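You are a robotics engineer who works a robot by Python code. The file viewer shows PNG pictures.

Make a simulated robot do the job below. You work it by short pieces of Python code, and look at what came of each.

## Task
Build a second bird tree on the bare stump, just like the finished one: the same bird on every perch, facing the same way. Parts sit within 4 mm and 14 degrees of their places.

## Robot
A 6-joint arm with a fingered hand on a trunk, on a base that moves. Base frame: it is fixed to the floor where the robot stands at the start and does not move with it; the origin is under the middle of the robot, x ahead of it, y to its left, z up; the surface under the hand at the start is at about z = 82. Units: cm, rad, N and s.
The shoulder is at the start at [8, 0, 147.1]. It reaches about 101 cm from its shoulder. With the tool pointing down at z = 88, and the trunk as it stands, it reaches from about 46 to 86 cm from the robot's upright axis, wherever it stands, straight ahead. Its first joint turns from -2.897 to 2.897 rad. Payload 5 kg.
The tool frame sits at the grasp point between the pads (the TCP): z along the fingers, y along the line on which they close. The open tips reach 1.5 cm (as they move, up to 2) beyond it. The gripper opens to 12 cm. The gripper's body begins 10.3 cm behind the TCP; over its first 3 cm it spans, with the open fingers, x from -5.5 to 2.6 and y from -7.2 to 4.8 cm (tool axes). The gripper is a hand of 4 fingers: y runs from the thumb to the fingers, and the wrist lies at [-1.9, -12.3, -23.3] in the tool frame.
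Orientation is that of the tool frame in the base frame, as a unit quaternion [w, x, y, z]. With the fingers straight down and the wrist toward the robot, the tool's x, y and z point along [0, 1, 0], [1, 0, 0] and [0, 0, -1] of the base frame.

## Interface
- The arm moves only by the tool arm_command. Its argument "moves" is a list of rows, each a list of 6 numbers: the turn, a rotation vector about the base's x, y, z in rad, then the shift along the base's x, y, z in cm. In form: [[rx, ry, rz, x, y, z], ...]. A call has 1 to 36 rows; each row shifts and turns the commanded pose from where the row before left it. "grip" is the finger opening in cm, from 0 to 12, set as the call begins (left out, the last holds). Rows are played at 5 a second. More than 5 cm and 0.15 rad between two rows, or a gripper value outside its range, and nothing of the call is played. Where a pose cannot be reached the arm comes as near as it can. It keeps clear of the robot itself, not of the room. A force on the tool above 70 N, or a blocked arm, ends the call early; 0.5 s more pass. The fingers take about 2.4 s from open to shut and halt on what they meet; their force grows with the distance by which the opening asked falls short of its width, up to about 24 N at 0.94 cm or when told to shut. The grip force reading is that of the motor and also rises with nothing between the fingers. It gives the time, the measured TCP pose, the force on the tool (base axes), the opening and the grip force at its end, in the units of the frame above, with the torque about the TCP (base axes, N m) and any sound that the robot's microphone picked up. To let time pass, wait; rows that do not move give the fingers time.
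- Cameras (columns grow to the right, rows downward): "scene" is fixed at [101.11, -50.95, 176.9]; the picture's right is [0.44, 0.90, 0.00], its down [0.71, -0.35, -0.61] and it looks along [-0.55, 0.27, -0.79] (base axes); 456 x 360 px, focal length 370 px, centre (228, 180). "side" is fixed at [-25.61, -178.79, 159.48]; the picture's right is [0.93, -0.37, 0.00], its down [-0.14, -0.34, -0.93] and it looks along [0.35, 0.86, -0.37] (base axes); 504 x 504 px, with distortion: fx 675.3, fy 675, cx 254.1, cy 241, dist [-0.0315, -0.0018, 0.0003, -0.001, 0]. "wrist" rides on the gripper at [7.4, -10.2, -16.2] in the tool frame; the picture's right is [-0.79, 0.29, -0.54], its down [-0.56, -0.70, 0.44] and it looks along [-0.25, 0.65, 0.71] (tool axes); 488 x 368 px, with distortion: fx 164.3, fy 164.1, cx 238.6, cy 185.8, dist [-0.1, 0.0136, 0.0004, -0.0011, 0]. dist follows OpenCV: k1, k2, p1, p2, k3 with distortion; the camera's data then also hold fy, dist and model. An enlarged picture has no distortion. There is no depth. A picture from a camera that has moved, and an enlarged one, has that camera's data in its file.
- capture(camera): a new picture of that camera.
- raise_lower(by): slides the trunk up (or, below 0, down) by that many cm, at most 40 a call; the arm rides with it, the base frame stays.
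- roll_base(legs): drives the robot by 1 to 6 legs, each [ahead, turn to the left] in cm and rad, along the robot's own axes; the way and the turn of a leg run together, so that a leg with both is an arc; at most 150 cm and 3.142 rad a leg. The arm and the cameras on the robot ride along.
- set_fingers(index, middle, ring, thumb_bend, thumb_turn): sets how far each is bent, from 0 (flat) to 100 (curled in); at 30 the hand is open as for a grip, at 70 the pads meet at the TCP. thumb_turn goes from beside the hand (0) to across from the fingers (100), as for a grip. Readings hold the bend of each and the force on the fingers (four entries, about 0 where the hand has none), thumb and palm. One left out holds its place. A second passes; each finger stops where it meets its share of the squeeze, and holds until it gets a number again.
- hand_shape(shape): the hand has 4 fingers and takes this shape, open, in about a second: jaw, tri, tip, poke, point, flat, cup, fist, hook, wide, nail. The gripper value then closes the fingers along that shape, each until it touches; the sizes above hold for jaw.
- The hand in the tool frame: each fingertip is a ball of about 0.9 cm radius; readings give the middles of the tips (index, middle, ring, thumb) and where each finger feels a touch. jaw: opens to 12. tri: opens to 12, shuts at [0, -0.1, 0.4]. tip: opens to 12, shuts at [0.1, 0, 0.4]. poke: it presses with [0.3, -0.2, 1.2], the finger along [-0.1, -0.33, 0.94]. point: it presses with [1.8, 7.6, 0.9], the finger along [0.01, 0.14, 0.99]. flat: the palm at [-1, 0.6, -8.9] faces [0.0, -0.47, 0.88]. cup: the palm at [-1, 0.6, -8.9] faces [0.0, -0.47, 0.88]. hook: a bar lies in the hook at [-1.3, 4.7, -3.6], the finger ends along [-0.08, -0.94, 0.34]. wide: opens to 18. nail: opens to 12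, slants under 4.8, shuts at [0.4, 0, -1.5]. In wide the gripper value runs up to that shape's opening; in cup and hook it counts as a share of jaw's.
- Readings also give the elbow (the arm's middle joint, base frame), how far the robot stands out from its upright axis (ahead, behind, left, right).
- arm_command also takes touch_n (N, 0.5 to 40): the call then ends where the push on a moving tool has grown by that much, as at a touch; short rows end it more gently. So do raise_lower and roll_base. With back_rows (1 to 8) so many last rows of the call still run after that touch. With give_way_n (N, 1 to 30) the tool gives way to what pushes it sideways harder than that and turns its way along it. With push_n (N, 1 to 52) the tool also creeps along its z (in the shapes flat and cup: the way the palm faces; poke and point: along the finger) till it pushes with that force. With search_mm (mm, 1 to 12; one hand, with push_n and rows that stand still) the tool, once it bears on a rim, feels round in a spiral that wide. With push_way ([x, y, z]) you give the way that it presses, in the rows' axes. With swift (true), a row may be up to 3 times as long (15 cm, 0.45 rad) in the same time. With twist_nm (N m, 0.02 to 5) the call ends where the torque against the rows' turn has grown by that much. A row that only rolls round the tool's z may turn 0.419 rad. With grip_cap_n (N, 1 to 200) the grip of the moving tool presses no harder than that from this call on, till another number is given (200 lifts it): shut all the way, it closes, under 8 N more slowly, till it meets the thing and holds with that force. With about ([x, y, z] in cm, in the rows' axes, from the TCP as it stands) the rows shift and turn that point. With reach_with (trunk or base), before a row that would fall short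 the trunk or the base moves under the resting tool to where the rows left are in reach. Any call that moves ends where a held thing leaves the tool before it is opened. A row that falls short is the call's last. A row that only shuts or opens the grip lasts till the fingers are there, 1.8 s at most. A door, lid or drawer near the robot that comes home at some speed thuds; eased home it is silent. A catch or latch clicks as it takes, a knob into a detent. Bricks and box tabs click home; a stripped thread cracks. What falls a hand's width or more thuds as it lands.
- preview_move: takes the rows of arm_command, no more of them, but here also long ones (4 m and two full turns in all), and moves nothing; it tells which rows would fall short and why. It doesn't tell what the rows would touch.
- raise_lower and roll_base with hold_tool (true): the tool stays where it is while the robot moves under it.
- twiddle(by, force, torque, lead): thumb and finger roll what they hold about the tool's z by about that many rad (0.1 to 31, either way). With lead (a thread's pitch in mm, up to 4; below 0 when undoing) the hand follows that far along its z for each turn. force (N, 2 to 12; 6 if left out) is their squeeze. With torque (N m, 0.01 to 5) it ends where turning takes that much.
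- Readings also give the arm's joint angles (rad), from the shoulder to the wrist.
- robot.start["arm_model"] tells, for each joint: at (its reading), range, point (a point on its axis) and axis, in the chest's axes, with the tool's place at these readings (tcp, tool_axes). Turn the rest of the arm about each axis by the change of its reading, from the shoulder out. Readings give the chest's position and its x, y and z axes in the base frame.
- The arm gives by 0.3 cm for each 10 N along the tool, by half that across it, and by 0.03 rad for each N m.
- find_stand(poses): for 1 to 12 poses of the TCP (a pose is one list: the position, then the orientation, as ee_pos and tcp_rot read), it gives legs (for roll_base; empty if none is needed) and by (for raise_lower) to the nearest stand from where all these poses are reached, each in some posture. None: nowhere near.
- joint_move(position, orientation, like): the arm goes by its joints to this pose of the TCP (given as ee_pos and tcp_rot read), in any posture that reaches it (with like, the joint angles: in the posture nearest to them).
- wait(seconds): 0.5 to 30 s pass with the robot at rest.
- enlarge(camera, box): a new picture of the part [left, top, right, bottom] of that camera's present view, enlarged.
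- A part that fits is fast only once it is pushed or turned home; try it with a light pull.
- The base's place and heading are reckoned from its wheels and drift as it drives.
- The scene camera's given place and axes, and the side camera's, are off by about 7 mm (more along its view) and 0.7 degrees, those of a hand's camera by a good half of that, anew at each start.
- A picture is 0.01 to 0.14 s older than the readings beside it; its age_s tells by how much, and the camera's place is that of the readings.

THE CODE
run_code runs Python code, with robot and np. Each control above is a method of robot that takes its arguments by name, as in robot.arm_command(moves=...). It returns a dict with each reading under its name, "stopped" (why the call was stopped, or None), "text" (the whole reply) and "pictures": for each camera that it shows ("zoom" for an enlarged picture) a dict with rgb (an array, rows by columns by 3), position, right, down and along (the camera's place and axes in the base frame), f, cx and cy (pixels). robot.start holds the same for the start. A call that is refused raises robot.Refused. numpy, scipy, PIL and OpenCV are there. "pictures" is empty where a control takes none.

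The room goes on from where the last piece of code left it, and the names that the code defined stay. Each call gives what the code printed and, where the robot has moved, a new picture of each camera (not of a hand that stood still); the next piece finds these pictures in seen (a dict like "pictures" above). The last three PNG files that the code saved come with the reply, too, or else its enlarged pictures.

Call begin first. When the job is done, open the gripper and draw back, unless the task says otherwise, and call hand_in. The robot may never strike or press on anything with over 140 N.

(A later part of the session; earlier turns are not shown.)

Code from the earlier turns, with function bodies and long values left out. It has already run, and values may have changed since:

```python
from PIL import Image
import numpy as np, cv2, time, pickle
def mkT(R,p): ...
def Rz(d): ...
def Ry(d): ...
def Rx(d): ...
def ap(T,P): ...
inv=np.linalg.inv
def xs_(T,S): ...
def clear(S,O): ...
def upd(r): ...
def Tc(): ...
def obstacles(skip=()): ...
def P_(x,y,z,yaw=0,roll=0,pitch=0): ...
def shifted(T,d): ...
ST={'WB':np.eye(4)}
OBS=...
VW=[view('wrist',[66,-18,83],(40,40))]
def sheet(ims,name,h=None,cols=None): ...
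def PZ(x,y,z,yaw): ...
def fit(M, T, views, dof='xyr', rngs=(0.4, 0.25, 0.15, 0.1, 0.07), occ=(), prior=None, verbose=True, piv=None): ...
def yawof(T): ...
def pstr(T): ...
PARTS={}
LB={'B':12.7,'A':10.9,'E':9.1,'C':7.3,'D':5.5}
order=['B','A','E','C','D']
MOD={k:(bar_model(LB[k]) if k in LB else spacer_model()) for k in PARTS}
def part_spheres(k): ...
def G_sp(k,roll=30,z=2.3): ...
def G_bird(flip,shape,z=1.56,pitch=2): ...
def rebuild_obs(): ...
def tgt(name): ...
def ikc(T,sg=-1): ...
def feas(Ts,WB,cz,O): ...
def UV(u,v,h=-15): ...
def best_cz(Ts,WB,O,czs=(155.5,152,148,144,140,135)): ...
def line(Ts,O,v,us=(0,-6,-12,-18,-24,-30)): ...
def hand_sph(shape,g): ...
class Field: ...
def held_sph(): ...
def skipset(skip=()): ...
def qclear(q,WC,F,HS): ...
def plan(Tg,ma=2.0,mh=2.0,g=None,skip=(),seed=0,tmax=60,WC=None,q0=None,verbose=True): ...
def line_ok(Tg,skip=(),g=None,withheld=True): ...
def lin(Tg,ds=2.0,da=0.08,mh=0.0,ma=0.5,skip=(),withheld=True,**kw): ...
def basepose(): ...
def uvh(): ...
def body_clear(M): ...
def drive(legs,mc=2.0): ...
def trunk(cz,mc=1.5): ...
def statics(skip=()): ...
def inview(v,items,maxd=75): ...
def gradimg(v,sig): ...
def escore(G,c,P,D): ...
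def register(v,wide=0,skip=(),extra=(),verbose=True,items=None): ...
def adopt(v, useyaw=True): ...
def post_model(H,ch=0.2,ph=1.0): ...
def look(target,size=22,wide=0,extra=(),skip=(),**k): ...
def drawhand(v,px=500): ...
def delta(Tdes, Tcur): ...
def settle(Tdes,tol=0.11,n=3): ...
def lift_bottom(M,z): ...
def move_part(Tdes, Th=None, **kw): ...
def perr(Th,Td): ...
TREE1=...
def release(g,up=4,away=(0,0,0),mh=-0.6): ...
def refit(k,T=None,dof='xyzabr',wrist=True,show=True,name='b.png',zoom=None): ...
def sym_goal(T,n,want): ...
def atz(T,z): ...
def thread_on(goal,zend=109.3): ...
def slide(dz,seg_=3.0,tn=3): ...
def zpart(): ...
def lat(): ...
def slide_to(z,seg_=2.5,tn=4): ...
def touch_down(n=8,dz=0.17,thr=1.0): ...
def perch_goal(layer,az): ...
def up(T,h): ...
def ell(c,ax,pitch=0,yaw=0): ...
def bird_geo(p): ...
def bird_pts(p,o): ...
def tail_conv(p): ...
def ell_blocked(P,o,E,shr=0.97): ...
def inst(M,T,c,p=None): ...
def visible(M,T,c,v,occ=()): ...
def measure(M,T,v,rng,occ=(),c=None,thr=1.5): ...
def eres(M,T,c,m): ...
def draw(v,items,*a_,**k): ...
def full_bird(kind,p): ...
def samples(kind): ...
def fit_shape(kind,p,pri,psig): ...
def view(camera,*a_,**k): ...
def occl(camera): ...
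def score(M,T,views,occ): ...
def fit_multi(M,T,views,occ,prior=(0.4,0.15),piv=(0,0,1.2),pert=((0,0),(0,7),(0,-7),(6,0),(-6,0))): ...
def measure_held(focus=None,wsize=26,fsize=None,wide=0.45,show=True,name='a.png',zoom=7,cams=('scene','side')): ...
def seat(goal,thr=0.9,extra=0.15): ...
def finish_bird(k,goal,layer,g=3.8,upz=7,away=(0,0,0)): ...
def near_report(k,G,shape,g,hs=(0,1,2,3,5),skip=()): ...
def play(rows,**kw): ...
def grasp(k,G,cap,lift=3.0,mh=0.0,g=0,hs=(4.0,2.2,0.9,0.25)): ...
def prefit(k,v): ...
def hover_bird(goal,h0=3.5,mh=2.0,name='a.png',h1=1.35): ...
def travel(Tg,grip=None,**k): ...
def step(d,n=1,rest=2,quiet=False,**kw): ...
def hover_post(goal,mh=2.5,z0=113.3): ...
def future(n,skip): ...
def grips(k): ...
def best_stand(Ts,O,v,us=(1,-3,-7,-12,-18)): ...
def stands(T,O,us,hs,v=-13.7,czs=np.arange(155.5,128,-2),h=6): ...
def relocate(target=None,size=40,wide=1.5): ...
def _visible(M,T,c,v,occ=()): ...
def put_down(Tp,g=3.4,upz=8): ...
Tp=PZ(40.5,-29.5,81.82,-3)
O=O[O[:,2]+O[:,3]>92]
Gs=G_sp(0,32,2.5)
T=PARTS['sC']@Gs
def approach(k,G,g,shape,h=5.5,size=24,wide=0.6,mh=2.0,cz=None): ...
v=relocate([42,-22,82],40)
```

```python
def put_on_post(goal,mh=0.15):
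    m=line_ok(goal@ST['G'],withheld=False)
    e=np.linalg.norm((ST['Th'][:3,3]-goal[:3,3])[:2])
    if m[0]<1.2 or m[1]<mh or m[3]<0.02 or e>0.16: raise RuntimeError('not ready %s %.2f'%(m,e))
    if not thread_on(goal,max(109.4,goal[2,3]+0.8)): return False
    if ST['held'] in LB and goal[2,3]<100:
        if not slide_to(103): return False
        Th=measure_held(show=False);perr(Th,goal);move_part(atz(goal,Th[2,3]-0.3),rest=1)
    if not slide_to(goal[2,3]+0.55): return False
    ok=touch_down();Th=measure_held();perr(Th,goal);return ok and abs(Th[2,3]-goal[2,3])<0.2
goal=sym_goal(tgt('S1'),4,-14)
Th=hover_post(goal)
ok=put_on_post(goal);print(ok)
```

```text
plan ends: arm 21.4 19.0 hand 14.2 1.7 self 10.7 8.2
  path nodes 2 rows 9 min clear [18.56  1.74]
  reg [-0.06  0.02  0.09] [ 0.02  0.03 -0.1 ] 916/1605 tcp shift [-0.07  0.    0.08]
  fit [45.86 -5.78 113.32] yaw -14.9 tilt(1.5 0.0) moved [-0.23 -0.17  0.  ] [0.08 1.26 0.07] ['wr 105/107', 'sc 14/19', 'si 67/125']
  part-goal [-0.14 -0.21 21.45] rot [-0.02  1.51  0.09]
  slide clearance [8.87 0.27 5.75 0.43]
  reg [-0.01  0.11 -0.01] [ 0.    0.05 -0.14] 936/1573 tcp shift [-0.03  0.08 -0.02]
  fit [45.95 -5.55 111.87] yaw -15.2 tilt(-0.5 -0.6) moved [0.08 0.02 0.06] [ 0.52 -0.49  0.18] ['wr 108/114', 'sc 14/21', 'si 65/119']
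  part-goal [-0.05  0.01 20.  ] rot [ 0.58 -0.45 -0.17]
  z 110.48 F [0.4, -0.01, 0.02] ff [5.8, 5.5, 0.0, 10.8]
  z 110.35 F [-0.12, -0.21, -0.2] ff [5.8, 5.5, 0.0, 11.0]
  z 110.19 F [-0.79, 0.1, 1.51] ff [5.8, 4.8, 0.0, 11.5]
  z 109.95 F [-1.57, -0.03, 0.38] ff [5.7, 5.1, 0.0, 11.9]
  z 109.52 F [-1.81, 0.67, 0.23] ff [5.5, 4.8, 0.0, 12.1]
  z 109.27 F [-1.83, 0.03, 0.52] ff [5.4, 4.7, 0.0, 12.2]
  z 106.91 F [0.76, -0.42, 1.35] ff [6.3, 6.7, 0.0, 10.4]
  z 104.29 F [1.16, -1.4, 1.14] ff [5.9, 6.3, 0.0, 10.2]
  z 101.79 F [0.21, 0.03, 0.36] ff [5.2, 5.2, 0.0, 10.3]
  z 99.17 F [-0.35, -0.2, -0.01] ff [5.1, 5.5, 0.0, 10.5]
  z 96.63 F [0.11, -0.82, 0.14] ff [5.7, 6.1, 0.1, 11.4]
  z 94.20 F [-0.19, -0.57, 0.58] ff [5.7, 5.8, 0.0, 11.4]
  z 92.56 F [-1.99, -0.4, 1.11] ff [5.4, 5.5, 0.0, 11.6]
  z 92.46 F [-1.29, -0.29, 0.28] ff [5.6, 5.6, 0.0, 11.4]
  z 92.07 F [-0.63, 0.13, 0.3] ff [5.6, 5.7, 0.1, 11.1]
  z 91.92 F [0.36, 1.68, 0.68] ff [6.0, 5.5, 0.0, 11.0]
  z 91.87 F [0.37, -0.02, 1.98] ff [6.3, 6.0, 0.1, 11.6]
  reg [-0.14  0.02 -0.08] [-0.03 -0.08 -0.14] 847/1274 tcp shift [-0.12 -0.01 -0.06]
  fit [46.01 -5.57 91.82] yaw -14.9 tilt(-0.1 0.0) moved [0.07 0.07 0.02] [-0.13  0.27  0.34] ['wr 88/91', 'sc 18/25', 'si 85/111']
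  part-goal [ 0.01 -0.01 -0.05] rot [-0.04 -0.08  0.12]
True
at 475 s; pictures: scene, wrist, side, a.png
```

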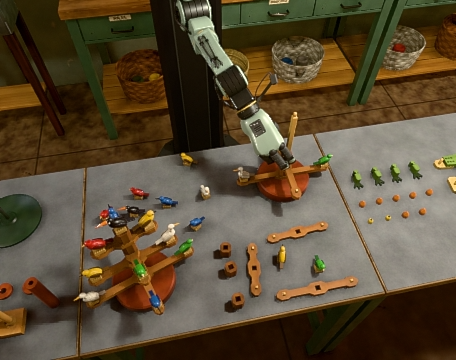

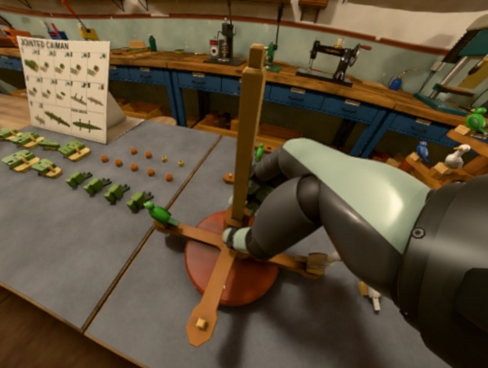

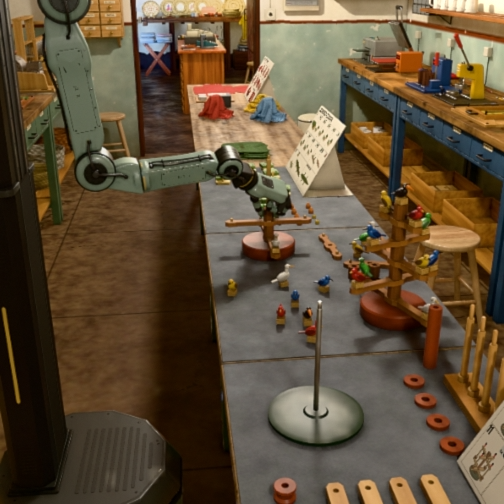

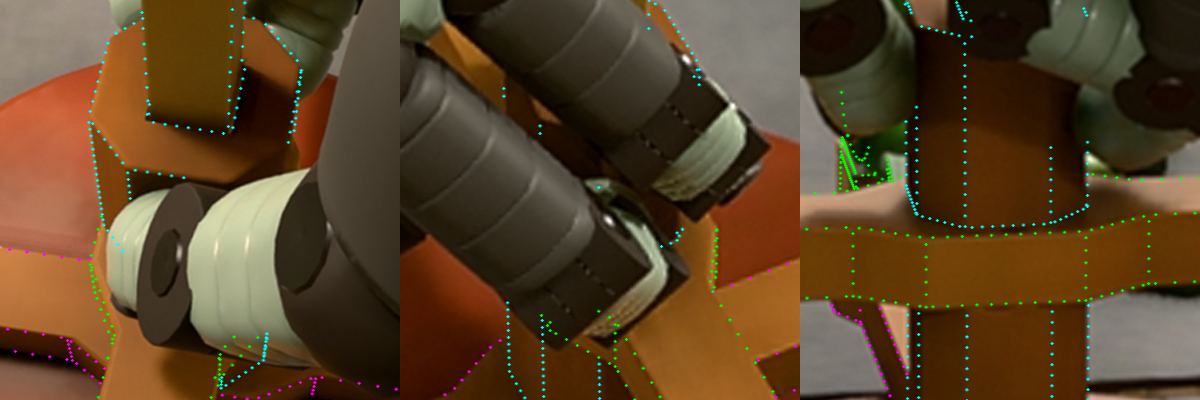

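```python
step([0,0,0.06],1,0)
release(4.8,1.0,-Tc()[:3,2]*6)
Gg=G_bird(1,'jaw',z=1.72,pitch=0)
v=approach('blue1',Gg,3.2,'jaw',h=6);prefit('blue1',v)
grasp('blue1',Gg,8,7)
refit('A',wrist=False,show=False)
goal=perch_goal(1,0);print(pstr(goal))
Th=hover_bird(goal)
```

```text
z 91.88 F [1.4, 0.5, 2.5] ff [6.3, 6.0, 0.0, 11.5]
  released: opening 4.74 ff [0.0, 0.0, 0.1, 0.0, 0.0, 0.1]
  plan ends: arm 12.0 20.4 hand 2.4 8.1 self 5.7 7.5
  path nodes 2 rows 12 min clear [13.26  4.31]
  reg [-0.26  0.03  0.09] [-0.01 -0.18  0.33] 525/862 tcp shift [-0.14  0.06  0.11]
  true-cmd [-0.06 -0.01  0.15] [-0.21 -0.03  0.3 ]
  descent clearance (arm, hand, self, joint) [12.15  1.75  7.53  1.05] to part 0.57
  fit [38.50 -41.38 81.82] yaw -114.1 tilt(0.0 0.0) moved [ 0.1  -0.04  0.  ] [0.   0.   0.51] ['wr 158/202', 'sc 140/191', 'si 104/282']
  wrist score 0.59
  at grip [-0.06 -0.17  0.07] [0.9, 0.0, 0.0, 0.0, 0.2, 0.1]
  raised [-0.07 -0.02  0.01] [0.4, 0.1, 0.1, 0.0, 0.0, 0.1]
  closed 1.57 7.9 [4.4, 2.5, 0.0, 0.1, 6.6, 0.1] [[0.81, 0.73, 0.51], [-1.17, 0.87, 0.43], None, [0.06, -1.19, 0.33]]
  lifted 1.61 [4.1, 3.2, 0.1, 0.0, 7.1, 0.0]
  fit [45.97 -5.55 90.37] yaw 164.4 tilt(0.0 0.1) moved [-0.01  0.02 -0.03] [-0.2   0.01 -0.1 ] ['sc 177/220', 'si 197/257']
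[56.47 -8.48 91.78] yaw -15.6 tilt(0.0 0.1)
  plan ends: arm 18.9 10.4 hand 6.4 2.6 self 7.6 15.5
  path nodes 2 rows 22 min clear [10.41  2.11]
  reg [-0.    0.11  0.03] [ 0.08 -0.11 -0.15] 1454/1872 tcp shift [0.05 0.11 0.06]
  scores [0.38 0.38 0.31 0.31 0.26]
  fit [56.56 -8.41 95.36] yaw -13.1 tilt(-4.6 0.2) moved [-0.   -0.01 -0.  ] [-0.03  0.02 -0.08] ['wr 75/132', 'sc 107/217', 'si 115/195']
  part-goal [0.09 0.07 3.58] rot [-0.13 -4.59  2.54]
  seat clearance [10.4   0.48 15.79  0.4 ]
  reg [ 0.11 -0.07 -0.1 ] [ 0.19 -0.02 -0.07] 1300/1680 tcp shift [ 0.13 -0.03 -0.07]
  scores [0.53 0.42 0.41 0.41 0.33]
  fit [56.39 -8.79 93.19] yaw -14.8 tilt(3.1 0.1) moved [-0.01 -0.03  0.01] [-0.72  0.21 -0.32] ['wr 107/124', 'sc 110/159', 'si 139/207']
  part-goal [-0.08 -0.31  1.41] rot [0.09 3.08 0.86]
  reg [-0.01 -0.17 -0.02] [ 0.06 -0.03 -0.07] 1313/1702 tcp shift [ 0.01 -0.17 -0.01]
  scores [0.56 0.55 0.53 0.42 0.36]
  fit [56.35 -8.56 93.10] yaw -16.3 tilt(0.7 1.8) moved [ 0.  0. -0.] [-0.04  0.06  0.01] ['wr 114/128', 'sc 136/195', 'si 147/215']
  part-goal [-0.12 -0.08  1.32] rot [-1.63  0.7  -0.68]
  reg [-0.01 -0.11 -0.07] [ 0.03 -0.08 -0.06] 1333/1727 tcp shift [ 0.03 -0.11 -0.05]
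  scores [0.56 0.55 0.55 0.55 0.4 ]
  fit [56.56 -8.44 93.18] yaw -15.8 tilt(0.0 0.5) moved [-0. -0. -0.] [-0.06  0.04 -0.  ] ['wr 107/128', 'sc 134/177', 'si 148/210']
  part-goal [0.1  0.03 1.4 ] rot [-0.35 -0.01 -0.24]
at 511 s; pictures: scene, wrist, side, b.png, a.png
```

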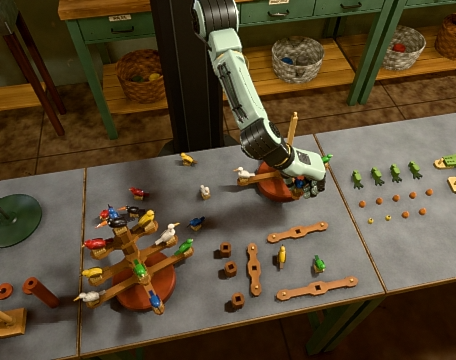

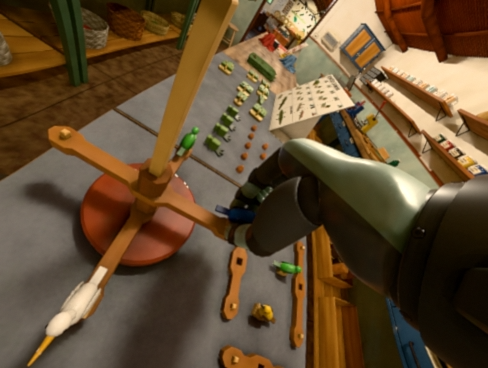

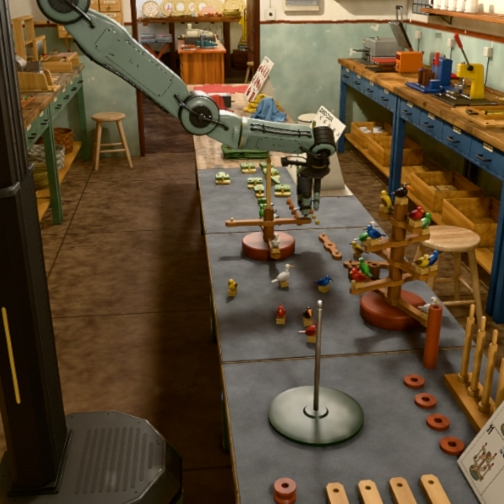

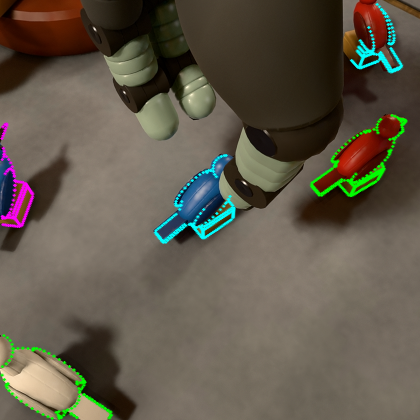

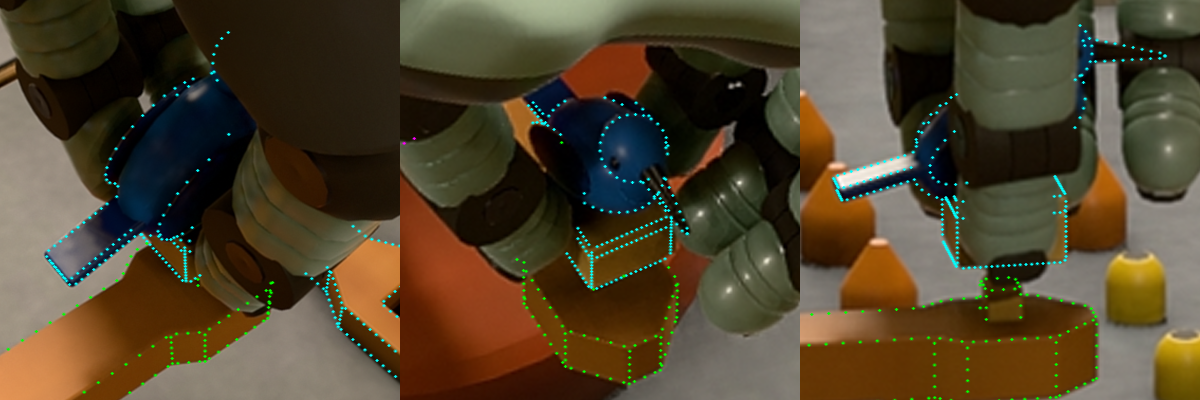

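```python
def seat2(goal,layer,h_end=0.12):
    e=ST['Th'][:3,3]-goal[:3,3];h=e[2];step([-0.6*e[0],-0.6*e[1],-(h-1.15)],1,2);h=1.15
    while h>0.5:
        r=step([0,0,-0.17],1,3);h-=0.17
        if r['mean force'][2]>1.2: print('  force');break
    k=ST['held'];Th=measure_held(goal[:3,3]+[0,0,0.7],zoom=8);perr(Th,goal)
    if layer is not None:
        b_=order[layer];vv=ST['vv'][:1]+[view(c,PARTS[b_][:3,3],(2*LB[b_]+6,12)) for c in('scene','side')]
        Tb=fit(MOD[b_],PARTS[b_],vv,dof='xyzabr',occ=[(MOD[k],Th)]+statics((b_,)),prior=(0.3,0.08),rngs=(0.3,0.2,0.12,0.07))
        g2=Tb@inv(PARTS[b_])@goal;print('  peg moved',g2[:3,3]-goal[:3,3]);rel=ap(inv(g2),Th[:3,3])
    else: rel=ap(inv(goal),Th[:3,3])
    print('  bird on peg frame',rel);return rel
rel=seat2(goal,1)
```

```text
z 93.03 F [-0.24, 0.1, -0.53] ff [4.4, 2.1, 0.0, 6.4]
  z 92.71 F [-0.11, -0.01, -0.33] ff [4.5, 2.0, 0.1, 6.4]
  z 92.65 F [-0.13, -0.03, 0.02] ff [4.4, 2.1, 0.0, 6.4]
  z 92.58 F [0.21, 0.14, -0.04] ff [4.4, 2.3, 0.0, 6.3]
  z 92.27 F [0.35, 0.2, -0.24] ff [4.4, 2.1, 0.0, 6.4]
  reg [ 0.11 -0.13 -0.21] [ 0.14 -0.02 -0.03] 1219/1606 tcp shift [ 0.12 -0.1  -0.19]
  scores [0.55 0.54 0.54 0.54 0.49]
  fit [56.47 -8.45 92.20] yaw -14.9 tilt(-0.4 0.4) moved [-0.01 -0.01  0.02] [ 0.16 -0.18  0.12] ['wr 113/125', 'sc 121/184', 'si 141/211']
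  part-goal [-0.    0.03  0.43] rot [-0.3  -0.43  0.69]
  fit [45.95 -5.58 90.41] yaw 164.9 tilt(-0.1 0.1) moved [-0.02 -0.03  0.04] [ 0.05 -0.09  0.49] ['wr 136/160', '-', 'si 287/363']
  peg moved [0.   0.05 0.05]
  bird on peg frame [ 0.01 -0.02  0.38]
at 515 s; pictures: scene, wrist, side, a.png
```

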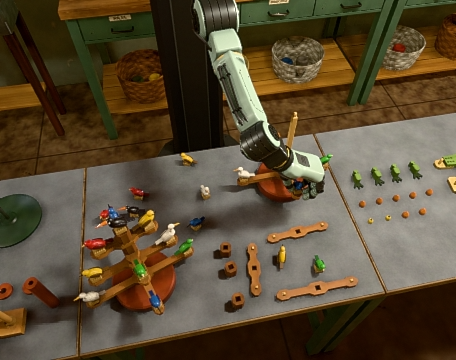

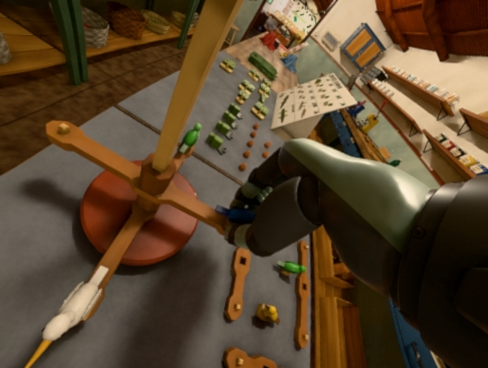

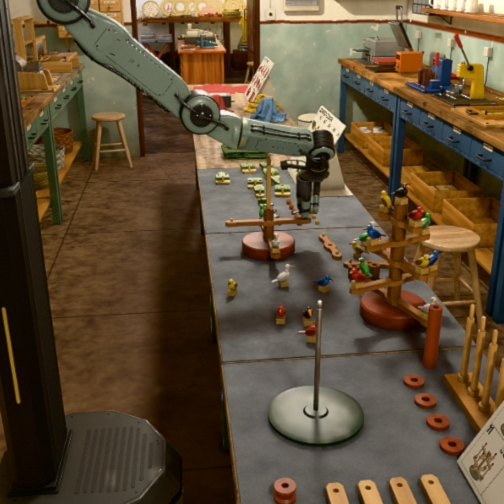

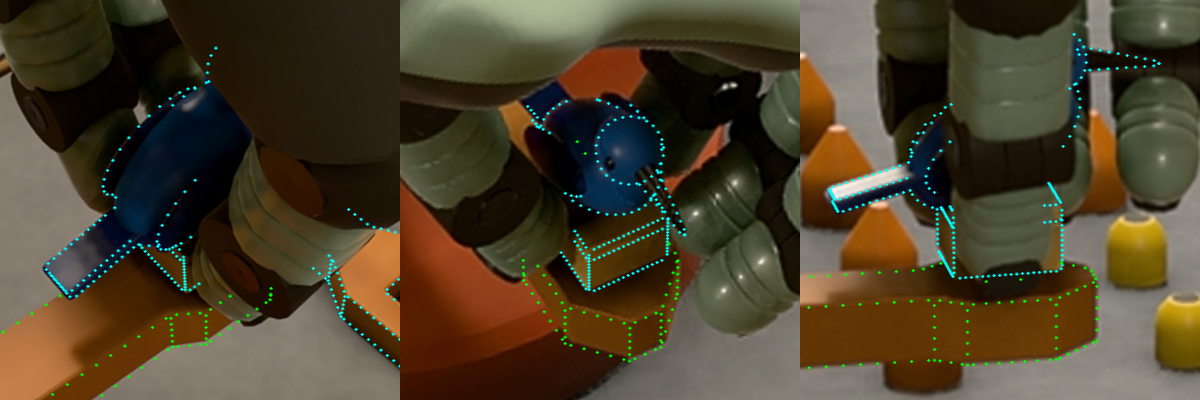

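```python
def finish_bird(k,goal,layer,rel,g=3.4,upz=7,away=(0,0,0)):
    step([0,0,-(rel[2]-0.08)],3,3)
    ST['Th']=goal.copy();release(g,upz,away)
    if layer is not None: refit(order[layer],wrist=True,show=False)
    g2=goal if layer is None else min([perch_goal(layer,a_) for a_ in((90,-90) if layer%2==0 else (0,180))],key=lambda T:np.linalg.norm(T[:3,3]-goal[:3,3]))
    refit(k,g2,zoom=9);perr(PARTS[k],g2);print('  bird-ideal',PARTS[k][:3,3]-goal[:3,3])
finish_bird('blue1',goal,1,rel)
```

```text
z 92.27 F [0.09, -0.02, -0.2] ff [4.3, 2.3, 0.0, 6.5]
  released: opening 3.3 ff [0.1, 0.0, 0.0, 0.0, 0.0, 0.0]
  reg [-0.15 -0.11 -0.06] [-0.06 -0.01 -0.17] 694/925 tcp shift [-0.13 -0.15 -0.06]
  fit [46.00 -5.57 90.38] yaw 164.9 tilt(0.6 0.1) moved [ 0.03 -0.02  0.01] [0.05 0.55 0.52] ['wr 251/316', 'sc 82/102', 'si 289/362']
  reg [-0.15 -0.18 -0.11] [ 0.11 -0.04 -0.09] 1021/1355 tcp shift [-0.13 -0.17 -0.09]
  fit [56.54 -8.51 91.71] yaw -15.7 tilt(1.0 1.2) moved [-0.   -0.11  0.02] [-1.13  0.42 -0.56] ['wr 172/201', 'sc 210/286', 'si 213/289']
  part-goal [-0.   -0.11  0.02] rot [-1.13  0.42 -0.56]
  bird-ideal [ 0.07 -0.03 -0.07]
at 520 s; pictures: scene, wrist, side, b.png
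```

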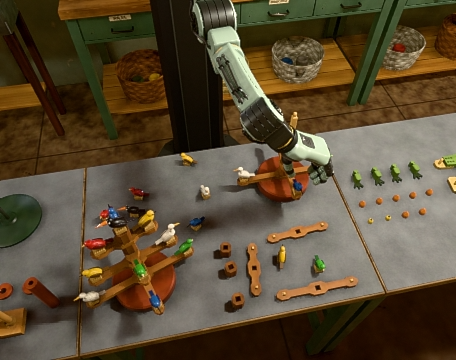

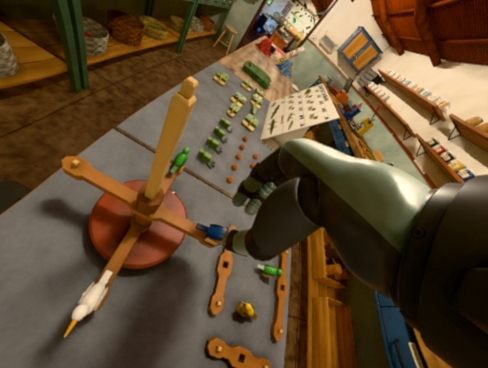

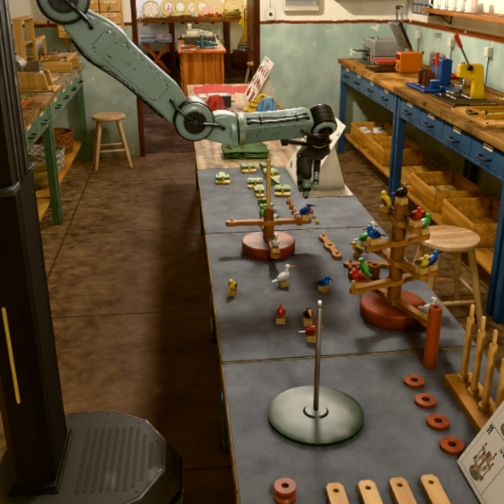

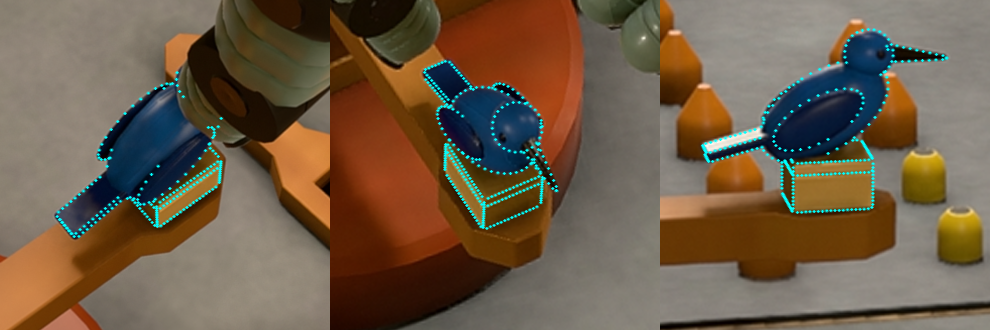

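```python
def put_down(Tp,g=3.4,upz=7):
    k=ST['held'];travel(up(Tp,3.0)@ST['G'])
    Th=measure_held(Tp[:3,3]+[0,0,2],wide=0.6,show=False);adopt(ST['vv'][0],False);perr(Th,Tp)
    print('  clearance',line_ok(Tp@ST['G'],withheld=False))
    move_part(up(Tp,0.5));ST['Th']=up(Tp,0.5)
    for i in range(8):
        ff0=np.array(ST['r']['finger forces']);r=step([0,0,-0.12],1,3)
        if r['mean force'][2]>0.7: break
    ST['Th']=Tp.copy();release(g,upz)
    refit(k,Tp,dof='xyr',zoom=9,name='c.png');perr(PARTS[k],Tp)
Tp=PZ(23,-53,81.82,-105);sv=OBS['black'];OBS['black']=xs_(Tp,part_spheres('black'))
print(near_report('red1',G_bird(1,'jaw',1.7,0),'jaw',3.2),near_report('red2',G_bird(1,'jaw',1.7,0),'jaw',3.2));OBS['black']=sv
print(near_report('black',Gg,'jaw',3.0))
v=approach('black',Gg,3.0,'jaw',h=6.5);prefit('black',v)
grasp('black',Gg,8,7)
Th=measure_held(wsize=24,zoom=9)
put_down(Tp)
```

```text
{'red1': np.float64(0.42)} {'red2': np.float64(0.42)}
{'black': np.float64(0.32), 'red1': np.float64(0.71)}
  plan ends: arm 11.8 15.2 hand 3.6 2.6 self 15.4 9.8
  path nodes 4 rows 23 min clear [9.5  2.39]
  reg [-0.01 -0.3  -0.05] [ 0.06  0.05 -0.66] 371/551 tcp shift [-0.14 -0.38 -0.07]
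  true-cmd [-0.17 -0.51 -0.12] [ 0.23  0.29 -0.5 ]
  descent clearance (arm, hand, self, joint) [10.29  0.69  9.85  0.97] to part 0.48
  fit [37.21 -51.25 81.82] yaw -106.0 tilt(0.0 0.0) moved [ 0.04 -0.02  0.  ] [ 0.    0.   -1.47] ['wr 174/209', 'sc 119/200', 'si 136/262']
  wrist score 0.54
  at grip [-0.04  0.07  0.09] [0.1, 0.0, 0.0, 0.0, 0.1, 0.1]
  closed 1.35 7.9 [3.2, 3.3, 0.0, 0.0, 6.2, 0.1] [[0.8, 0.93, -0.2], [-1.3, 0.93, 0.51], None, [-0.15, -0.98, 0.31]]
  lifted 1.37 [3.4, 3.9, 0.1, 0.0, 6.7, 0.1]
  reg [ 0.15  0.24 -0.01] [ 0.03 -0.07 -0.13] 520/775 tcp shift [ 0.14  0.23 -0.01]
  scores [0.31 0.28 0.28 0.27 0.25]
  fit [37.13 -50.84 88.79] yaw -107.7 tilt(2.6 -6.2) moved [-0.01 -0.    0.  ] [-0.15 -0.39 -0.49] ['wr 42/153', 'sc 34/78', 'si 119/225']
  plan ends: arm 15.4 14.9 hand 3.2 2.9 self 9.6 6.4
  path nodes 3 rows 16 min clear [14.89  2.92]
  reg [0.22 0.39 0.01] [ 0.04 -0.03 -0.71] 260/327 tcp shift [0.08 0.29 0.  ]
  scores [0.32 0.3  0.28 0.27 0.27]
  fit [23.03 -52.75 84.98] yaw -106.2 tilt(-0.9 -6.8) moved [-0.01 -0.02  0.01] [ 0.11  0.09 -0.33] ['wr 51/139', 'sc 15/53', 'si 124/213']
  part-goal [0.03 0.25 3.16] rot [ 6.79 -0.87 -1.16]
  clearance [11.49  2.49  6.05  1.01]
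  z 82.27 F [-0.08, -0.05, -0.15] ff [2.7, 4.1, 0.0, 5.8]
  z 82.09 F [0.0, -0.43, -0.29] ff [3.1, 3.5, 0.0, 5.9]
  z 82.00 F [-0.26, 0.07, 0.15] ff [3.0, 3.6, 0.1, 5.8]
  z 81.96 F [0.21, 0.58, 1.56] ff [2.7, 3.6, 0.1, 7.6]
  released: opening 3.54 ff [0.0, 0.0, 0.1, 0.0, 5.6, 0.0]
  reg [ 0.1   0.15 -0.07] [ 0.13  0.06 -0.62] 252/381 tcp shift [-0.06  0.08 -0.11]
  fit [23.07 -53.23 81.82] yaw -106.4 tilt(0.0 0.0) moved [ 0.07 -0.23  0.  ] [ 0.    0.   -1.45] ['wr 98/225', 'sc 96/251', 'si 78/260']
  part-goal [ 0.07 -0.23  0.  ] rot [ 0.    0.   -1.45]
at 552 s; pictures: scene, wrist, side, b.png, a.png, c.png
```

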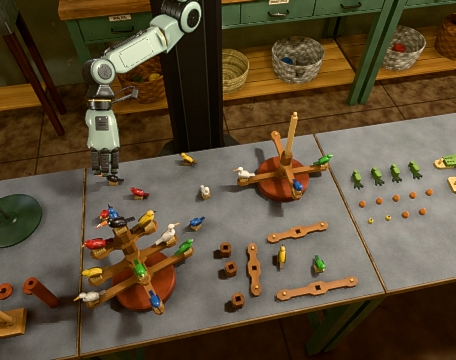

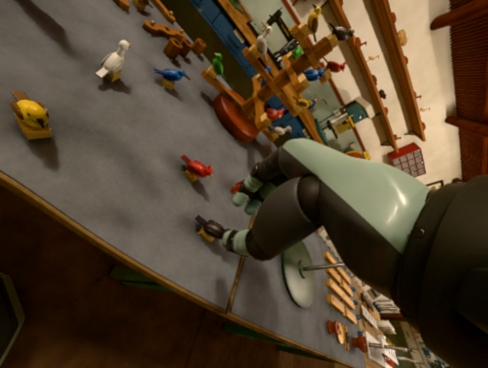

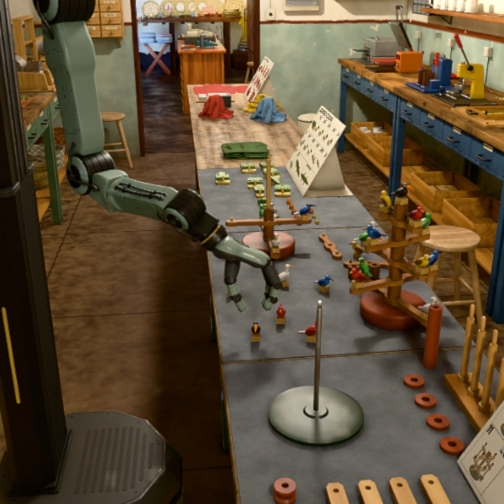

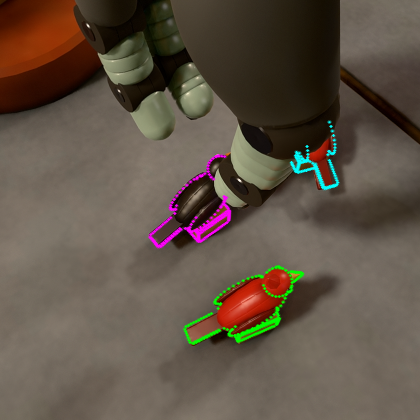

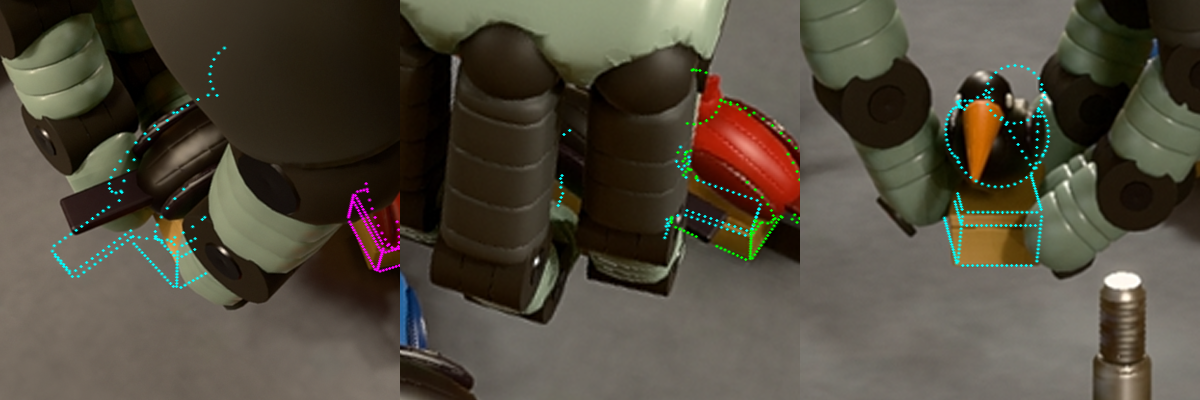

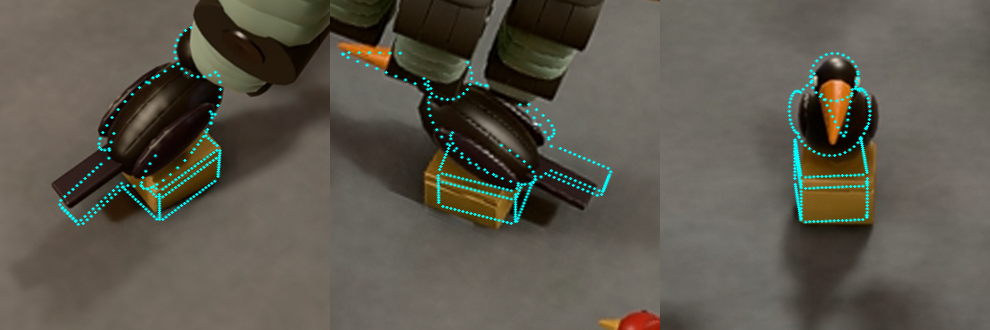

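```python
lib=r'''
def fit_multi(M,T,views,occ,prior=(0.4,0.15),piv=(0,0,1.2)):
    res=[];pv=np.array(piv,float)
    def tr(T,rx,ry,rz,d=(0,0,0)):
        R=Rz(rz)@Rx(rx)@Ry(ry);T1=fit(M,T@mkT(R,pv-R@pv+d),views,dof='xyzabr',occ=occ,prior=prior,rngs=(0.3,0.2,0.12,0.08,0.05),piv=piv,verbose=False);res.append((score(M,T1,views,occ),T1))
    for p in((0,0,0),(0,7,0),(0,-7,0),(6,0,0),(-6,0,0),(0,0,8),(0,0,-8)): tr(T,*p)
    rg=np.random.default_rng(0);n=0
    while max(x[0] for x in res)<0.48 and n<24:
        Tb=T if n%2 else max(res,key=lambda x:x[0])[1];tr(Tb,*rg.normal(0,[5,6,8]),rg.normal(0,0.18,3));n+=1
    res.sort(key=lambda x:-x[0]);print('  scores',np.array([x[0] for x in res[:5]]),len(res));ST['score']=res[0][0]
    return fit(M,res[0][1],views,dof='xyzabr',occ=occ,rngs=(0.07,0.05),piv=piv,prior=(0.4,0.15))
def fit_flat(M,T,views,occ):
    res=[]
    for dx,dy,rz in[(0,0,0),(0,0,8),(0,0,-8),(.3,0,0),(-.3,0,0),(0,.3,0),(0,-.3,0),(.25,0,-12),(-.25,0,12),(.25,0,12),(-.25,0,-12)]:
        T1=fit(M,T@PZ(dx,dy,0,rz),views,dof='xyr',occ=occ,rngs=(0.3,0.2,0.12,0.07),verbose=False);res.append((score(M,T1,views,occ),T1))
    s_,T1=max(res,key=lambda x:x[0]);print('  flat fit',pstr(T1),'moved',(T1[:3,3]-T[:3,3])[:2],round(yawof(T1)-yawof(T),1),'score %.2f'%s_);return T1,s_
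'''
open('lib12.py','w').write(lib);exec(lib)
src=open('lib8.py').read().replace("sg=np.array([2,2,.08,.003,.003,.03]) if wide else","sg=np.array([2,2,.08,.003,.003,.03]) if wide>1 else np.array([.5,.5,.08,.002,.002,.002]) if wide else");open('lib8.py','w').write(src);exec(src)
ims=[]
for k in['black','red1','red2','yellow1','white2','blue2','green2','yellow2']:
    f_=PARTS[k][:3,3]+[0,0,2];vv=[view(c,f_,(10,10)) for c in('scene','side')]
    if k in('red1','red2','yellow1'): vv+=[VW[6],VW[7]]
    if k in('green2','yellow2'): vv+=VW[1:4]
    print(k,end='');PARTS[k],_=fit_flat(MOD[k],PARTS[k],vv,TREE1)
    ims+=[draw(v_,[(MOD[k],PARTS[k])],f_,8,200) for v_ in vv[:2]]
rebuild_obs();sheet(ims,'a.png',cols=8)
v=view('wrist',[42,-40,86],44);register(v,wide=1.2);adopt(v);print(uvh())
```

```text
black  flat fit [23.21 -53.53 81.82] yaw -113.2 tilt(0.0 0.0) moved [ 0.14 -0.3 ] -6.8 score 0.49
red1  flat fit [31.73 -48.09 81.82] yaw -118.0 tilt(0.0 0.0) moved [-0.04  0.01] 1.9 score 0.55
red2  flat fit [35.01 -58.72 81.82] yaw -36.1 tilt(0.0 0.0) moved [-0.02  0.02] -0.6 score 0.44
yellow1  flat fit [26.01 -29.57 81.82] yaw -127.5 tilt(0.0 0.0) moved [-0.02  0.04] 1.0 score 0.51
white2  flat fit [40.52 -29.43 81.82] yaw -2.1 tilt(0.0 0.0) moved [0. 0.] -0.4 score 0.52
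blue2  flat fit [49.05 -36.37 81.82] yaw -69.5 tilt(0.0 0.0) moved [-0.02 -0.04] -0.5 score 0.58
green2  flat fit [75.55 -11.80 81.82] yaw -18.8 tilt(0.0 0.0) moved [0.05 0.06] 0.4 score 0.48
yellow2  flat fit [68.58 -19.43 81.82] yaw 149.1 tilt(0.0 0.0) moved [0.03 0.07] 0.4 score 0.55
  reg [-0.15 -0.01 -0.04] [ 0.06 -0.04  0.07] 2908/4439 tcp shift [-0.13  0.01 -0.04]
[-11.62 -13.75 -15.52]
at 552 s; pictures: a.png
```

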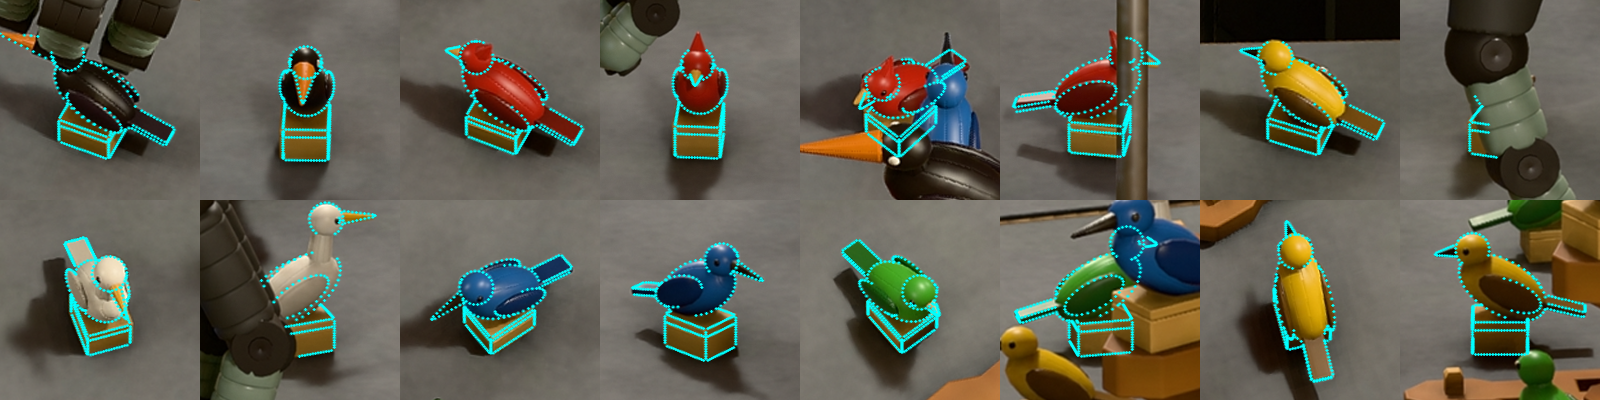

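```python
k='red2';f_=PARTS[k][:3,3]+[0,0,2];vw=view('wrist',f_,14);vw['WB']=v['WB'];vv=[view(c,f_,(10,10)) for c in('scene','side')]+[vw]
PARTS[k],_=fit_flat(MOD[k],PARTS[k],vv,TREE1);rebuild_obs();sheet([draw(v_,[(MOD[k],PARTS[k])],f_,8,250) for v_ in vv],'c.png')
def prefit(k,v):
    f_=PARTS[k][:3,3]+[0,0,2];fs=(2*LB[k]+6,12) if k in LB else (10,10);vv=[v]+[view(c,f_,fs) for c in('scene','side')]
    occ=[it for it in statics((k,)) if np.linalg.norm(it[1][:2,3]-f_[:2])<25]
    T=fit(MOD[k],PARTS[k],vv,dof='xyr',occ=occ,rngs=(0.2,0.12,0.07));s_=score(MOD[k],T,vv[:1],occ)
    if s_<0.4: T,_=fit_flat(MOD[k],PARTS[k],vv,occ);s_=score(MOD[k],T,vv[:1],occ)
    print('  wrist score %.2f'%s_)
    if s_<0.3: raise RuntimeError('part not where expected')
    PARTS[k]=T;rebuild_obs()
v=approach('red1',Gg,3.3,'jaw',h=6.5,size=32);prefit('red1',v)
grasp('red1',Gg,8,7)
Th=measure_held(wsize=28,zoom=9)
for u in(-24,-27,-30):
    T=perch_goal(1,180)@ST['G'];print(u,[(cz,(lambda m:None if m is None else (round(m['arm'],1),round(m['lim'],2),m['q'][3].round(2)))(feas([T,shifted(T,[0,0,7])],UV(u,-13.7),cz,obstacles(('red1',))))) for cz in(155.5,153,150)])
```

```text
flat fit [34.99 -58.79 81.82] yaw -42.1 tilt(0.0 0.0) moved [-0.02 -0.07] -6.0 score 0.48
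  plan ends: arm 18.5 17.9 hand 3.5 2.6 self 5.7 7.1
  path nodes 3 rows 17 min clear [17.95  2.56]
  reg [-0.07 -0.11 -0.03] [ 0.02 -0.03 -0.06] 350/486 tcp shift [-0.07 -0.11 -0.03]
  true-cmd [-0.05 -0.04 -0.08] [ 0.18  0.07 -0.12]
  descent clearance (arm, hand, self, joint) [12.15  2.67  7.15  1.  ] to part 0.61
  fit [31.72 -48.08 81.82] yaw -118.2 tilt(0.0 0.0) moved [-0.01  0.01  0.  ] [ 0.    0.   -0.22] ['wr 149/196', 'sc 152/198', 'si 137/256']
  wrist score 0.53
  at grip [-0.02 -0.01  0.25] [0.0, 0.0, 0.0, 0.0, 0.0, 0.1]
  closed 1.39 5.6 [2.8, 2.8, 0.1, 0.0, 5.6, 0.0] [[0.55, 1.23, 0.5], [-1.36, 0.95, 0.54], None, [-0.05, -0.93, 0.36]]
  lifted 1.23 [2.0, 2.8, 0.0, 0.0, 5.0, 0.0]
  reg [-0.22  0.36 -0.01] [-0.02  0.04 -0.1 ] 345/595 tcp shift [-0.25  0.34 -0.01]
  scores [0.45 0.42 0.41 0.41 0.4 ] 31
  fit [31.32 -47.85 88.83] yaw -133.2 tilt(8.0 -5.7) moved [-0.  0. -0.] [ 0.05  0.03 -0.02] ['wr 90/137', 'sc 50/68', 'si 116/196']
-24 [(155.5, (np.float64(13.4), np.float64(0.06), np.float64(0.85))), (153, None), (150, None)]
-27 [(155.5, (np.float64(13.4), np.float64(0.13), np.float64(0.65))), (153, (np.float64(13.4), np.float64(0.07), np.float64(0.8))), (150, None)]
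-30 [(155.5, None), (153, (np.float64(13.4), np.float64(0.14), np.float64(0.56))), (150, (np.float64(13.4), np.float64(0.08), np.float64(0.74)))]
at 569 s; pictures: scene, wrist, side, c.png, b.png, a.png
```

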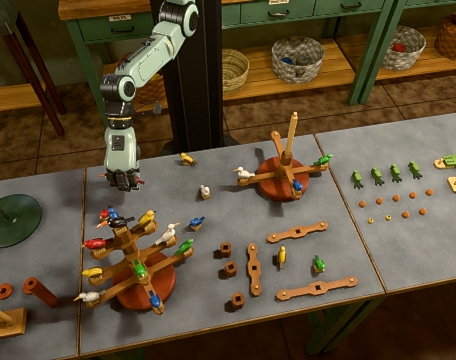

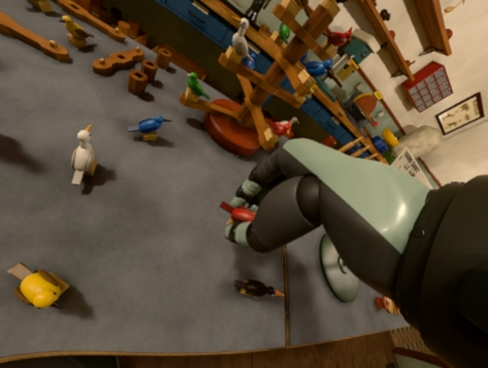

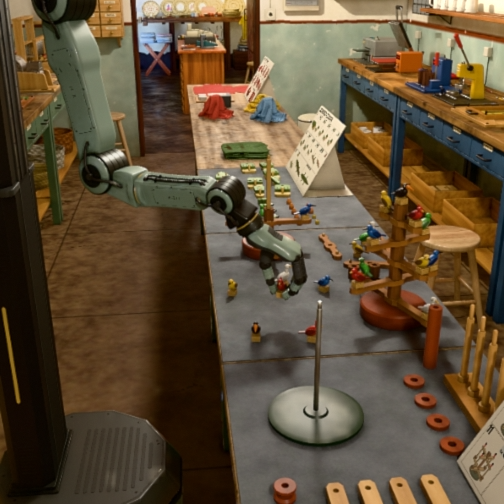

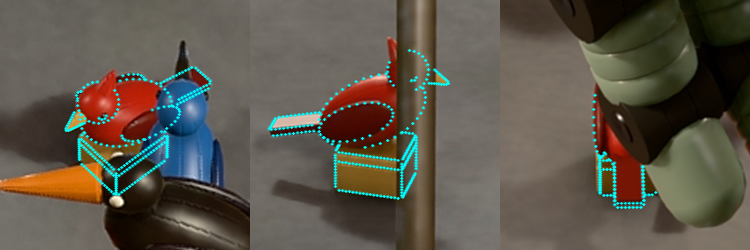

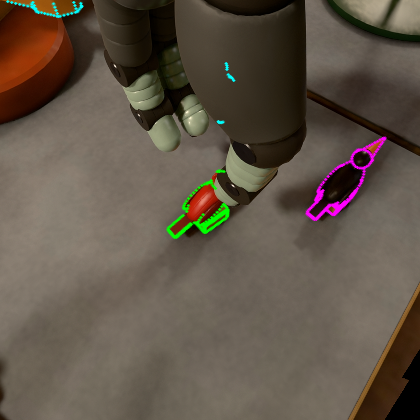

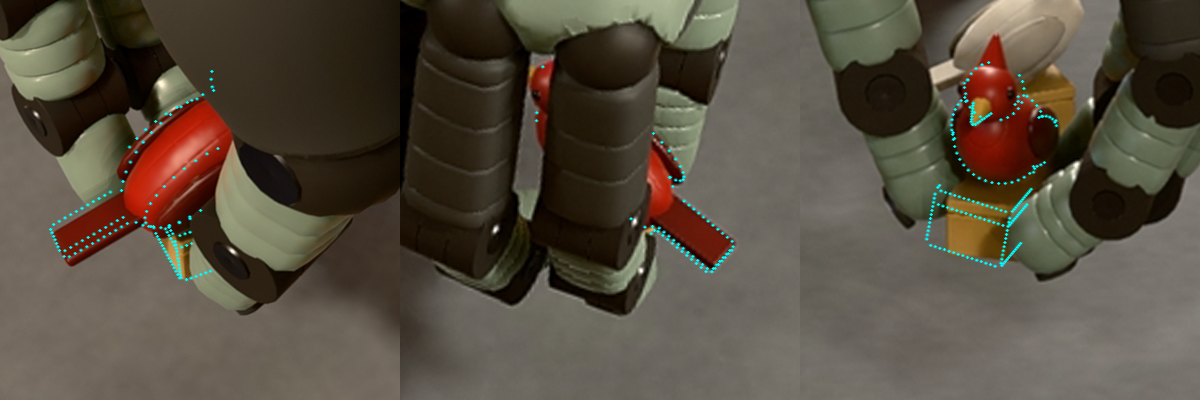

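```python
vw=ST['vv'][0];print(ST['r']['text'])
v2=view('wrist',[40,-40,84],44);register(v2,wide=0.6)
sheet([draw(vw,inview(vw,statics()),px=600),draw(v2,inview(v2,statics()),px=600)],'a.png')
vw['WB']=v2['WB'];vw['Tt']=v2['Tt']
Th=fit_multi(MOD['red1'],ST['Th'],ST['vv'],[])
sheet([draw(v_,[(MOD['red1'],Th)],Th[:3,3]+[0,0,2],8,400) for v_ in ST['vv']],'b.png')
```

```text
t: 569.0
ee_pos: [32.53, -46.8, 90.74]
tcp_rot: [0.003, 0.855, 0.518, 0.003]
contact_force: [0.1, -0.4, -0.9]
torque: [0.02, 0.03, 0.0]
opening: 1.23
grasp_force: 5.5
shape: jaw
bend: [64.0, 65.0, 69.0, 66.0, 100.0]
finger forces: [2.0, 2.8, 0.0, 0.0, 5.0, 0.0]
fingertips: [[0.75, 1.83, 0.45], [-1.55, 1.47, 0.54], [-3.46, 1.16, 0.03], [-0.03, -1.88, 0.4]]
touch: [[0.33, 1.12, 0.49], [-1.29, 0.75, 0.5], -, [-0.05, -1.0, 0.38]]
joint angles: [0.585, 0.094, 0.0, 1.559, 0.255, -1.047, -0.422]
elbow: [-2.08, -17.2, 115.2]
joints allow a turn about the tool's z of: [2.793, -1.92]
trunk travel left (down, up): [-83.2, 0.8]
robot x, y, heading: [-14.49, -9.74, -0.262]
stands out: [61.5, 29.6, 33.8, 33.8]
chest position: [-14.88, -9.28, 155.29]
chest axes: [[0.9661, -0.2581, 0.0], [0.2581, 0.9661, 0.0001], [0.0, -0.0001, 1.0]]
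  reg [ 0.01  0.14 -0.14] [ 0.07  0.03 -0.08] 2413/3278 tcp shift [-0.02  0.15 -0.16]
  scores [0.6  0.55 0.54 0.53 0.5 ] 7
  fit [31.68 -48.09 88.80] yaw -128.8 tilt(1.0 -0.5) moved [ 0.01 -0.   -0.01] [ 0.34 -0.04  0.26] ['wr 101/128', 'sc 60/71', 'si 113/156']
at 569 s; pictures: a.png, b.png
```

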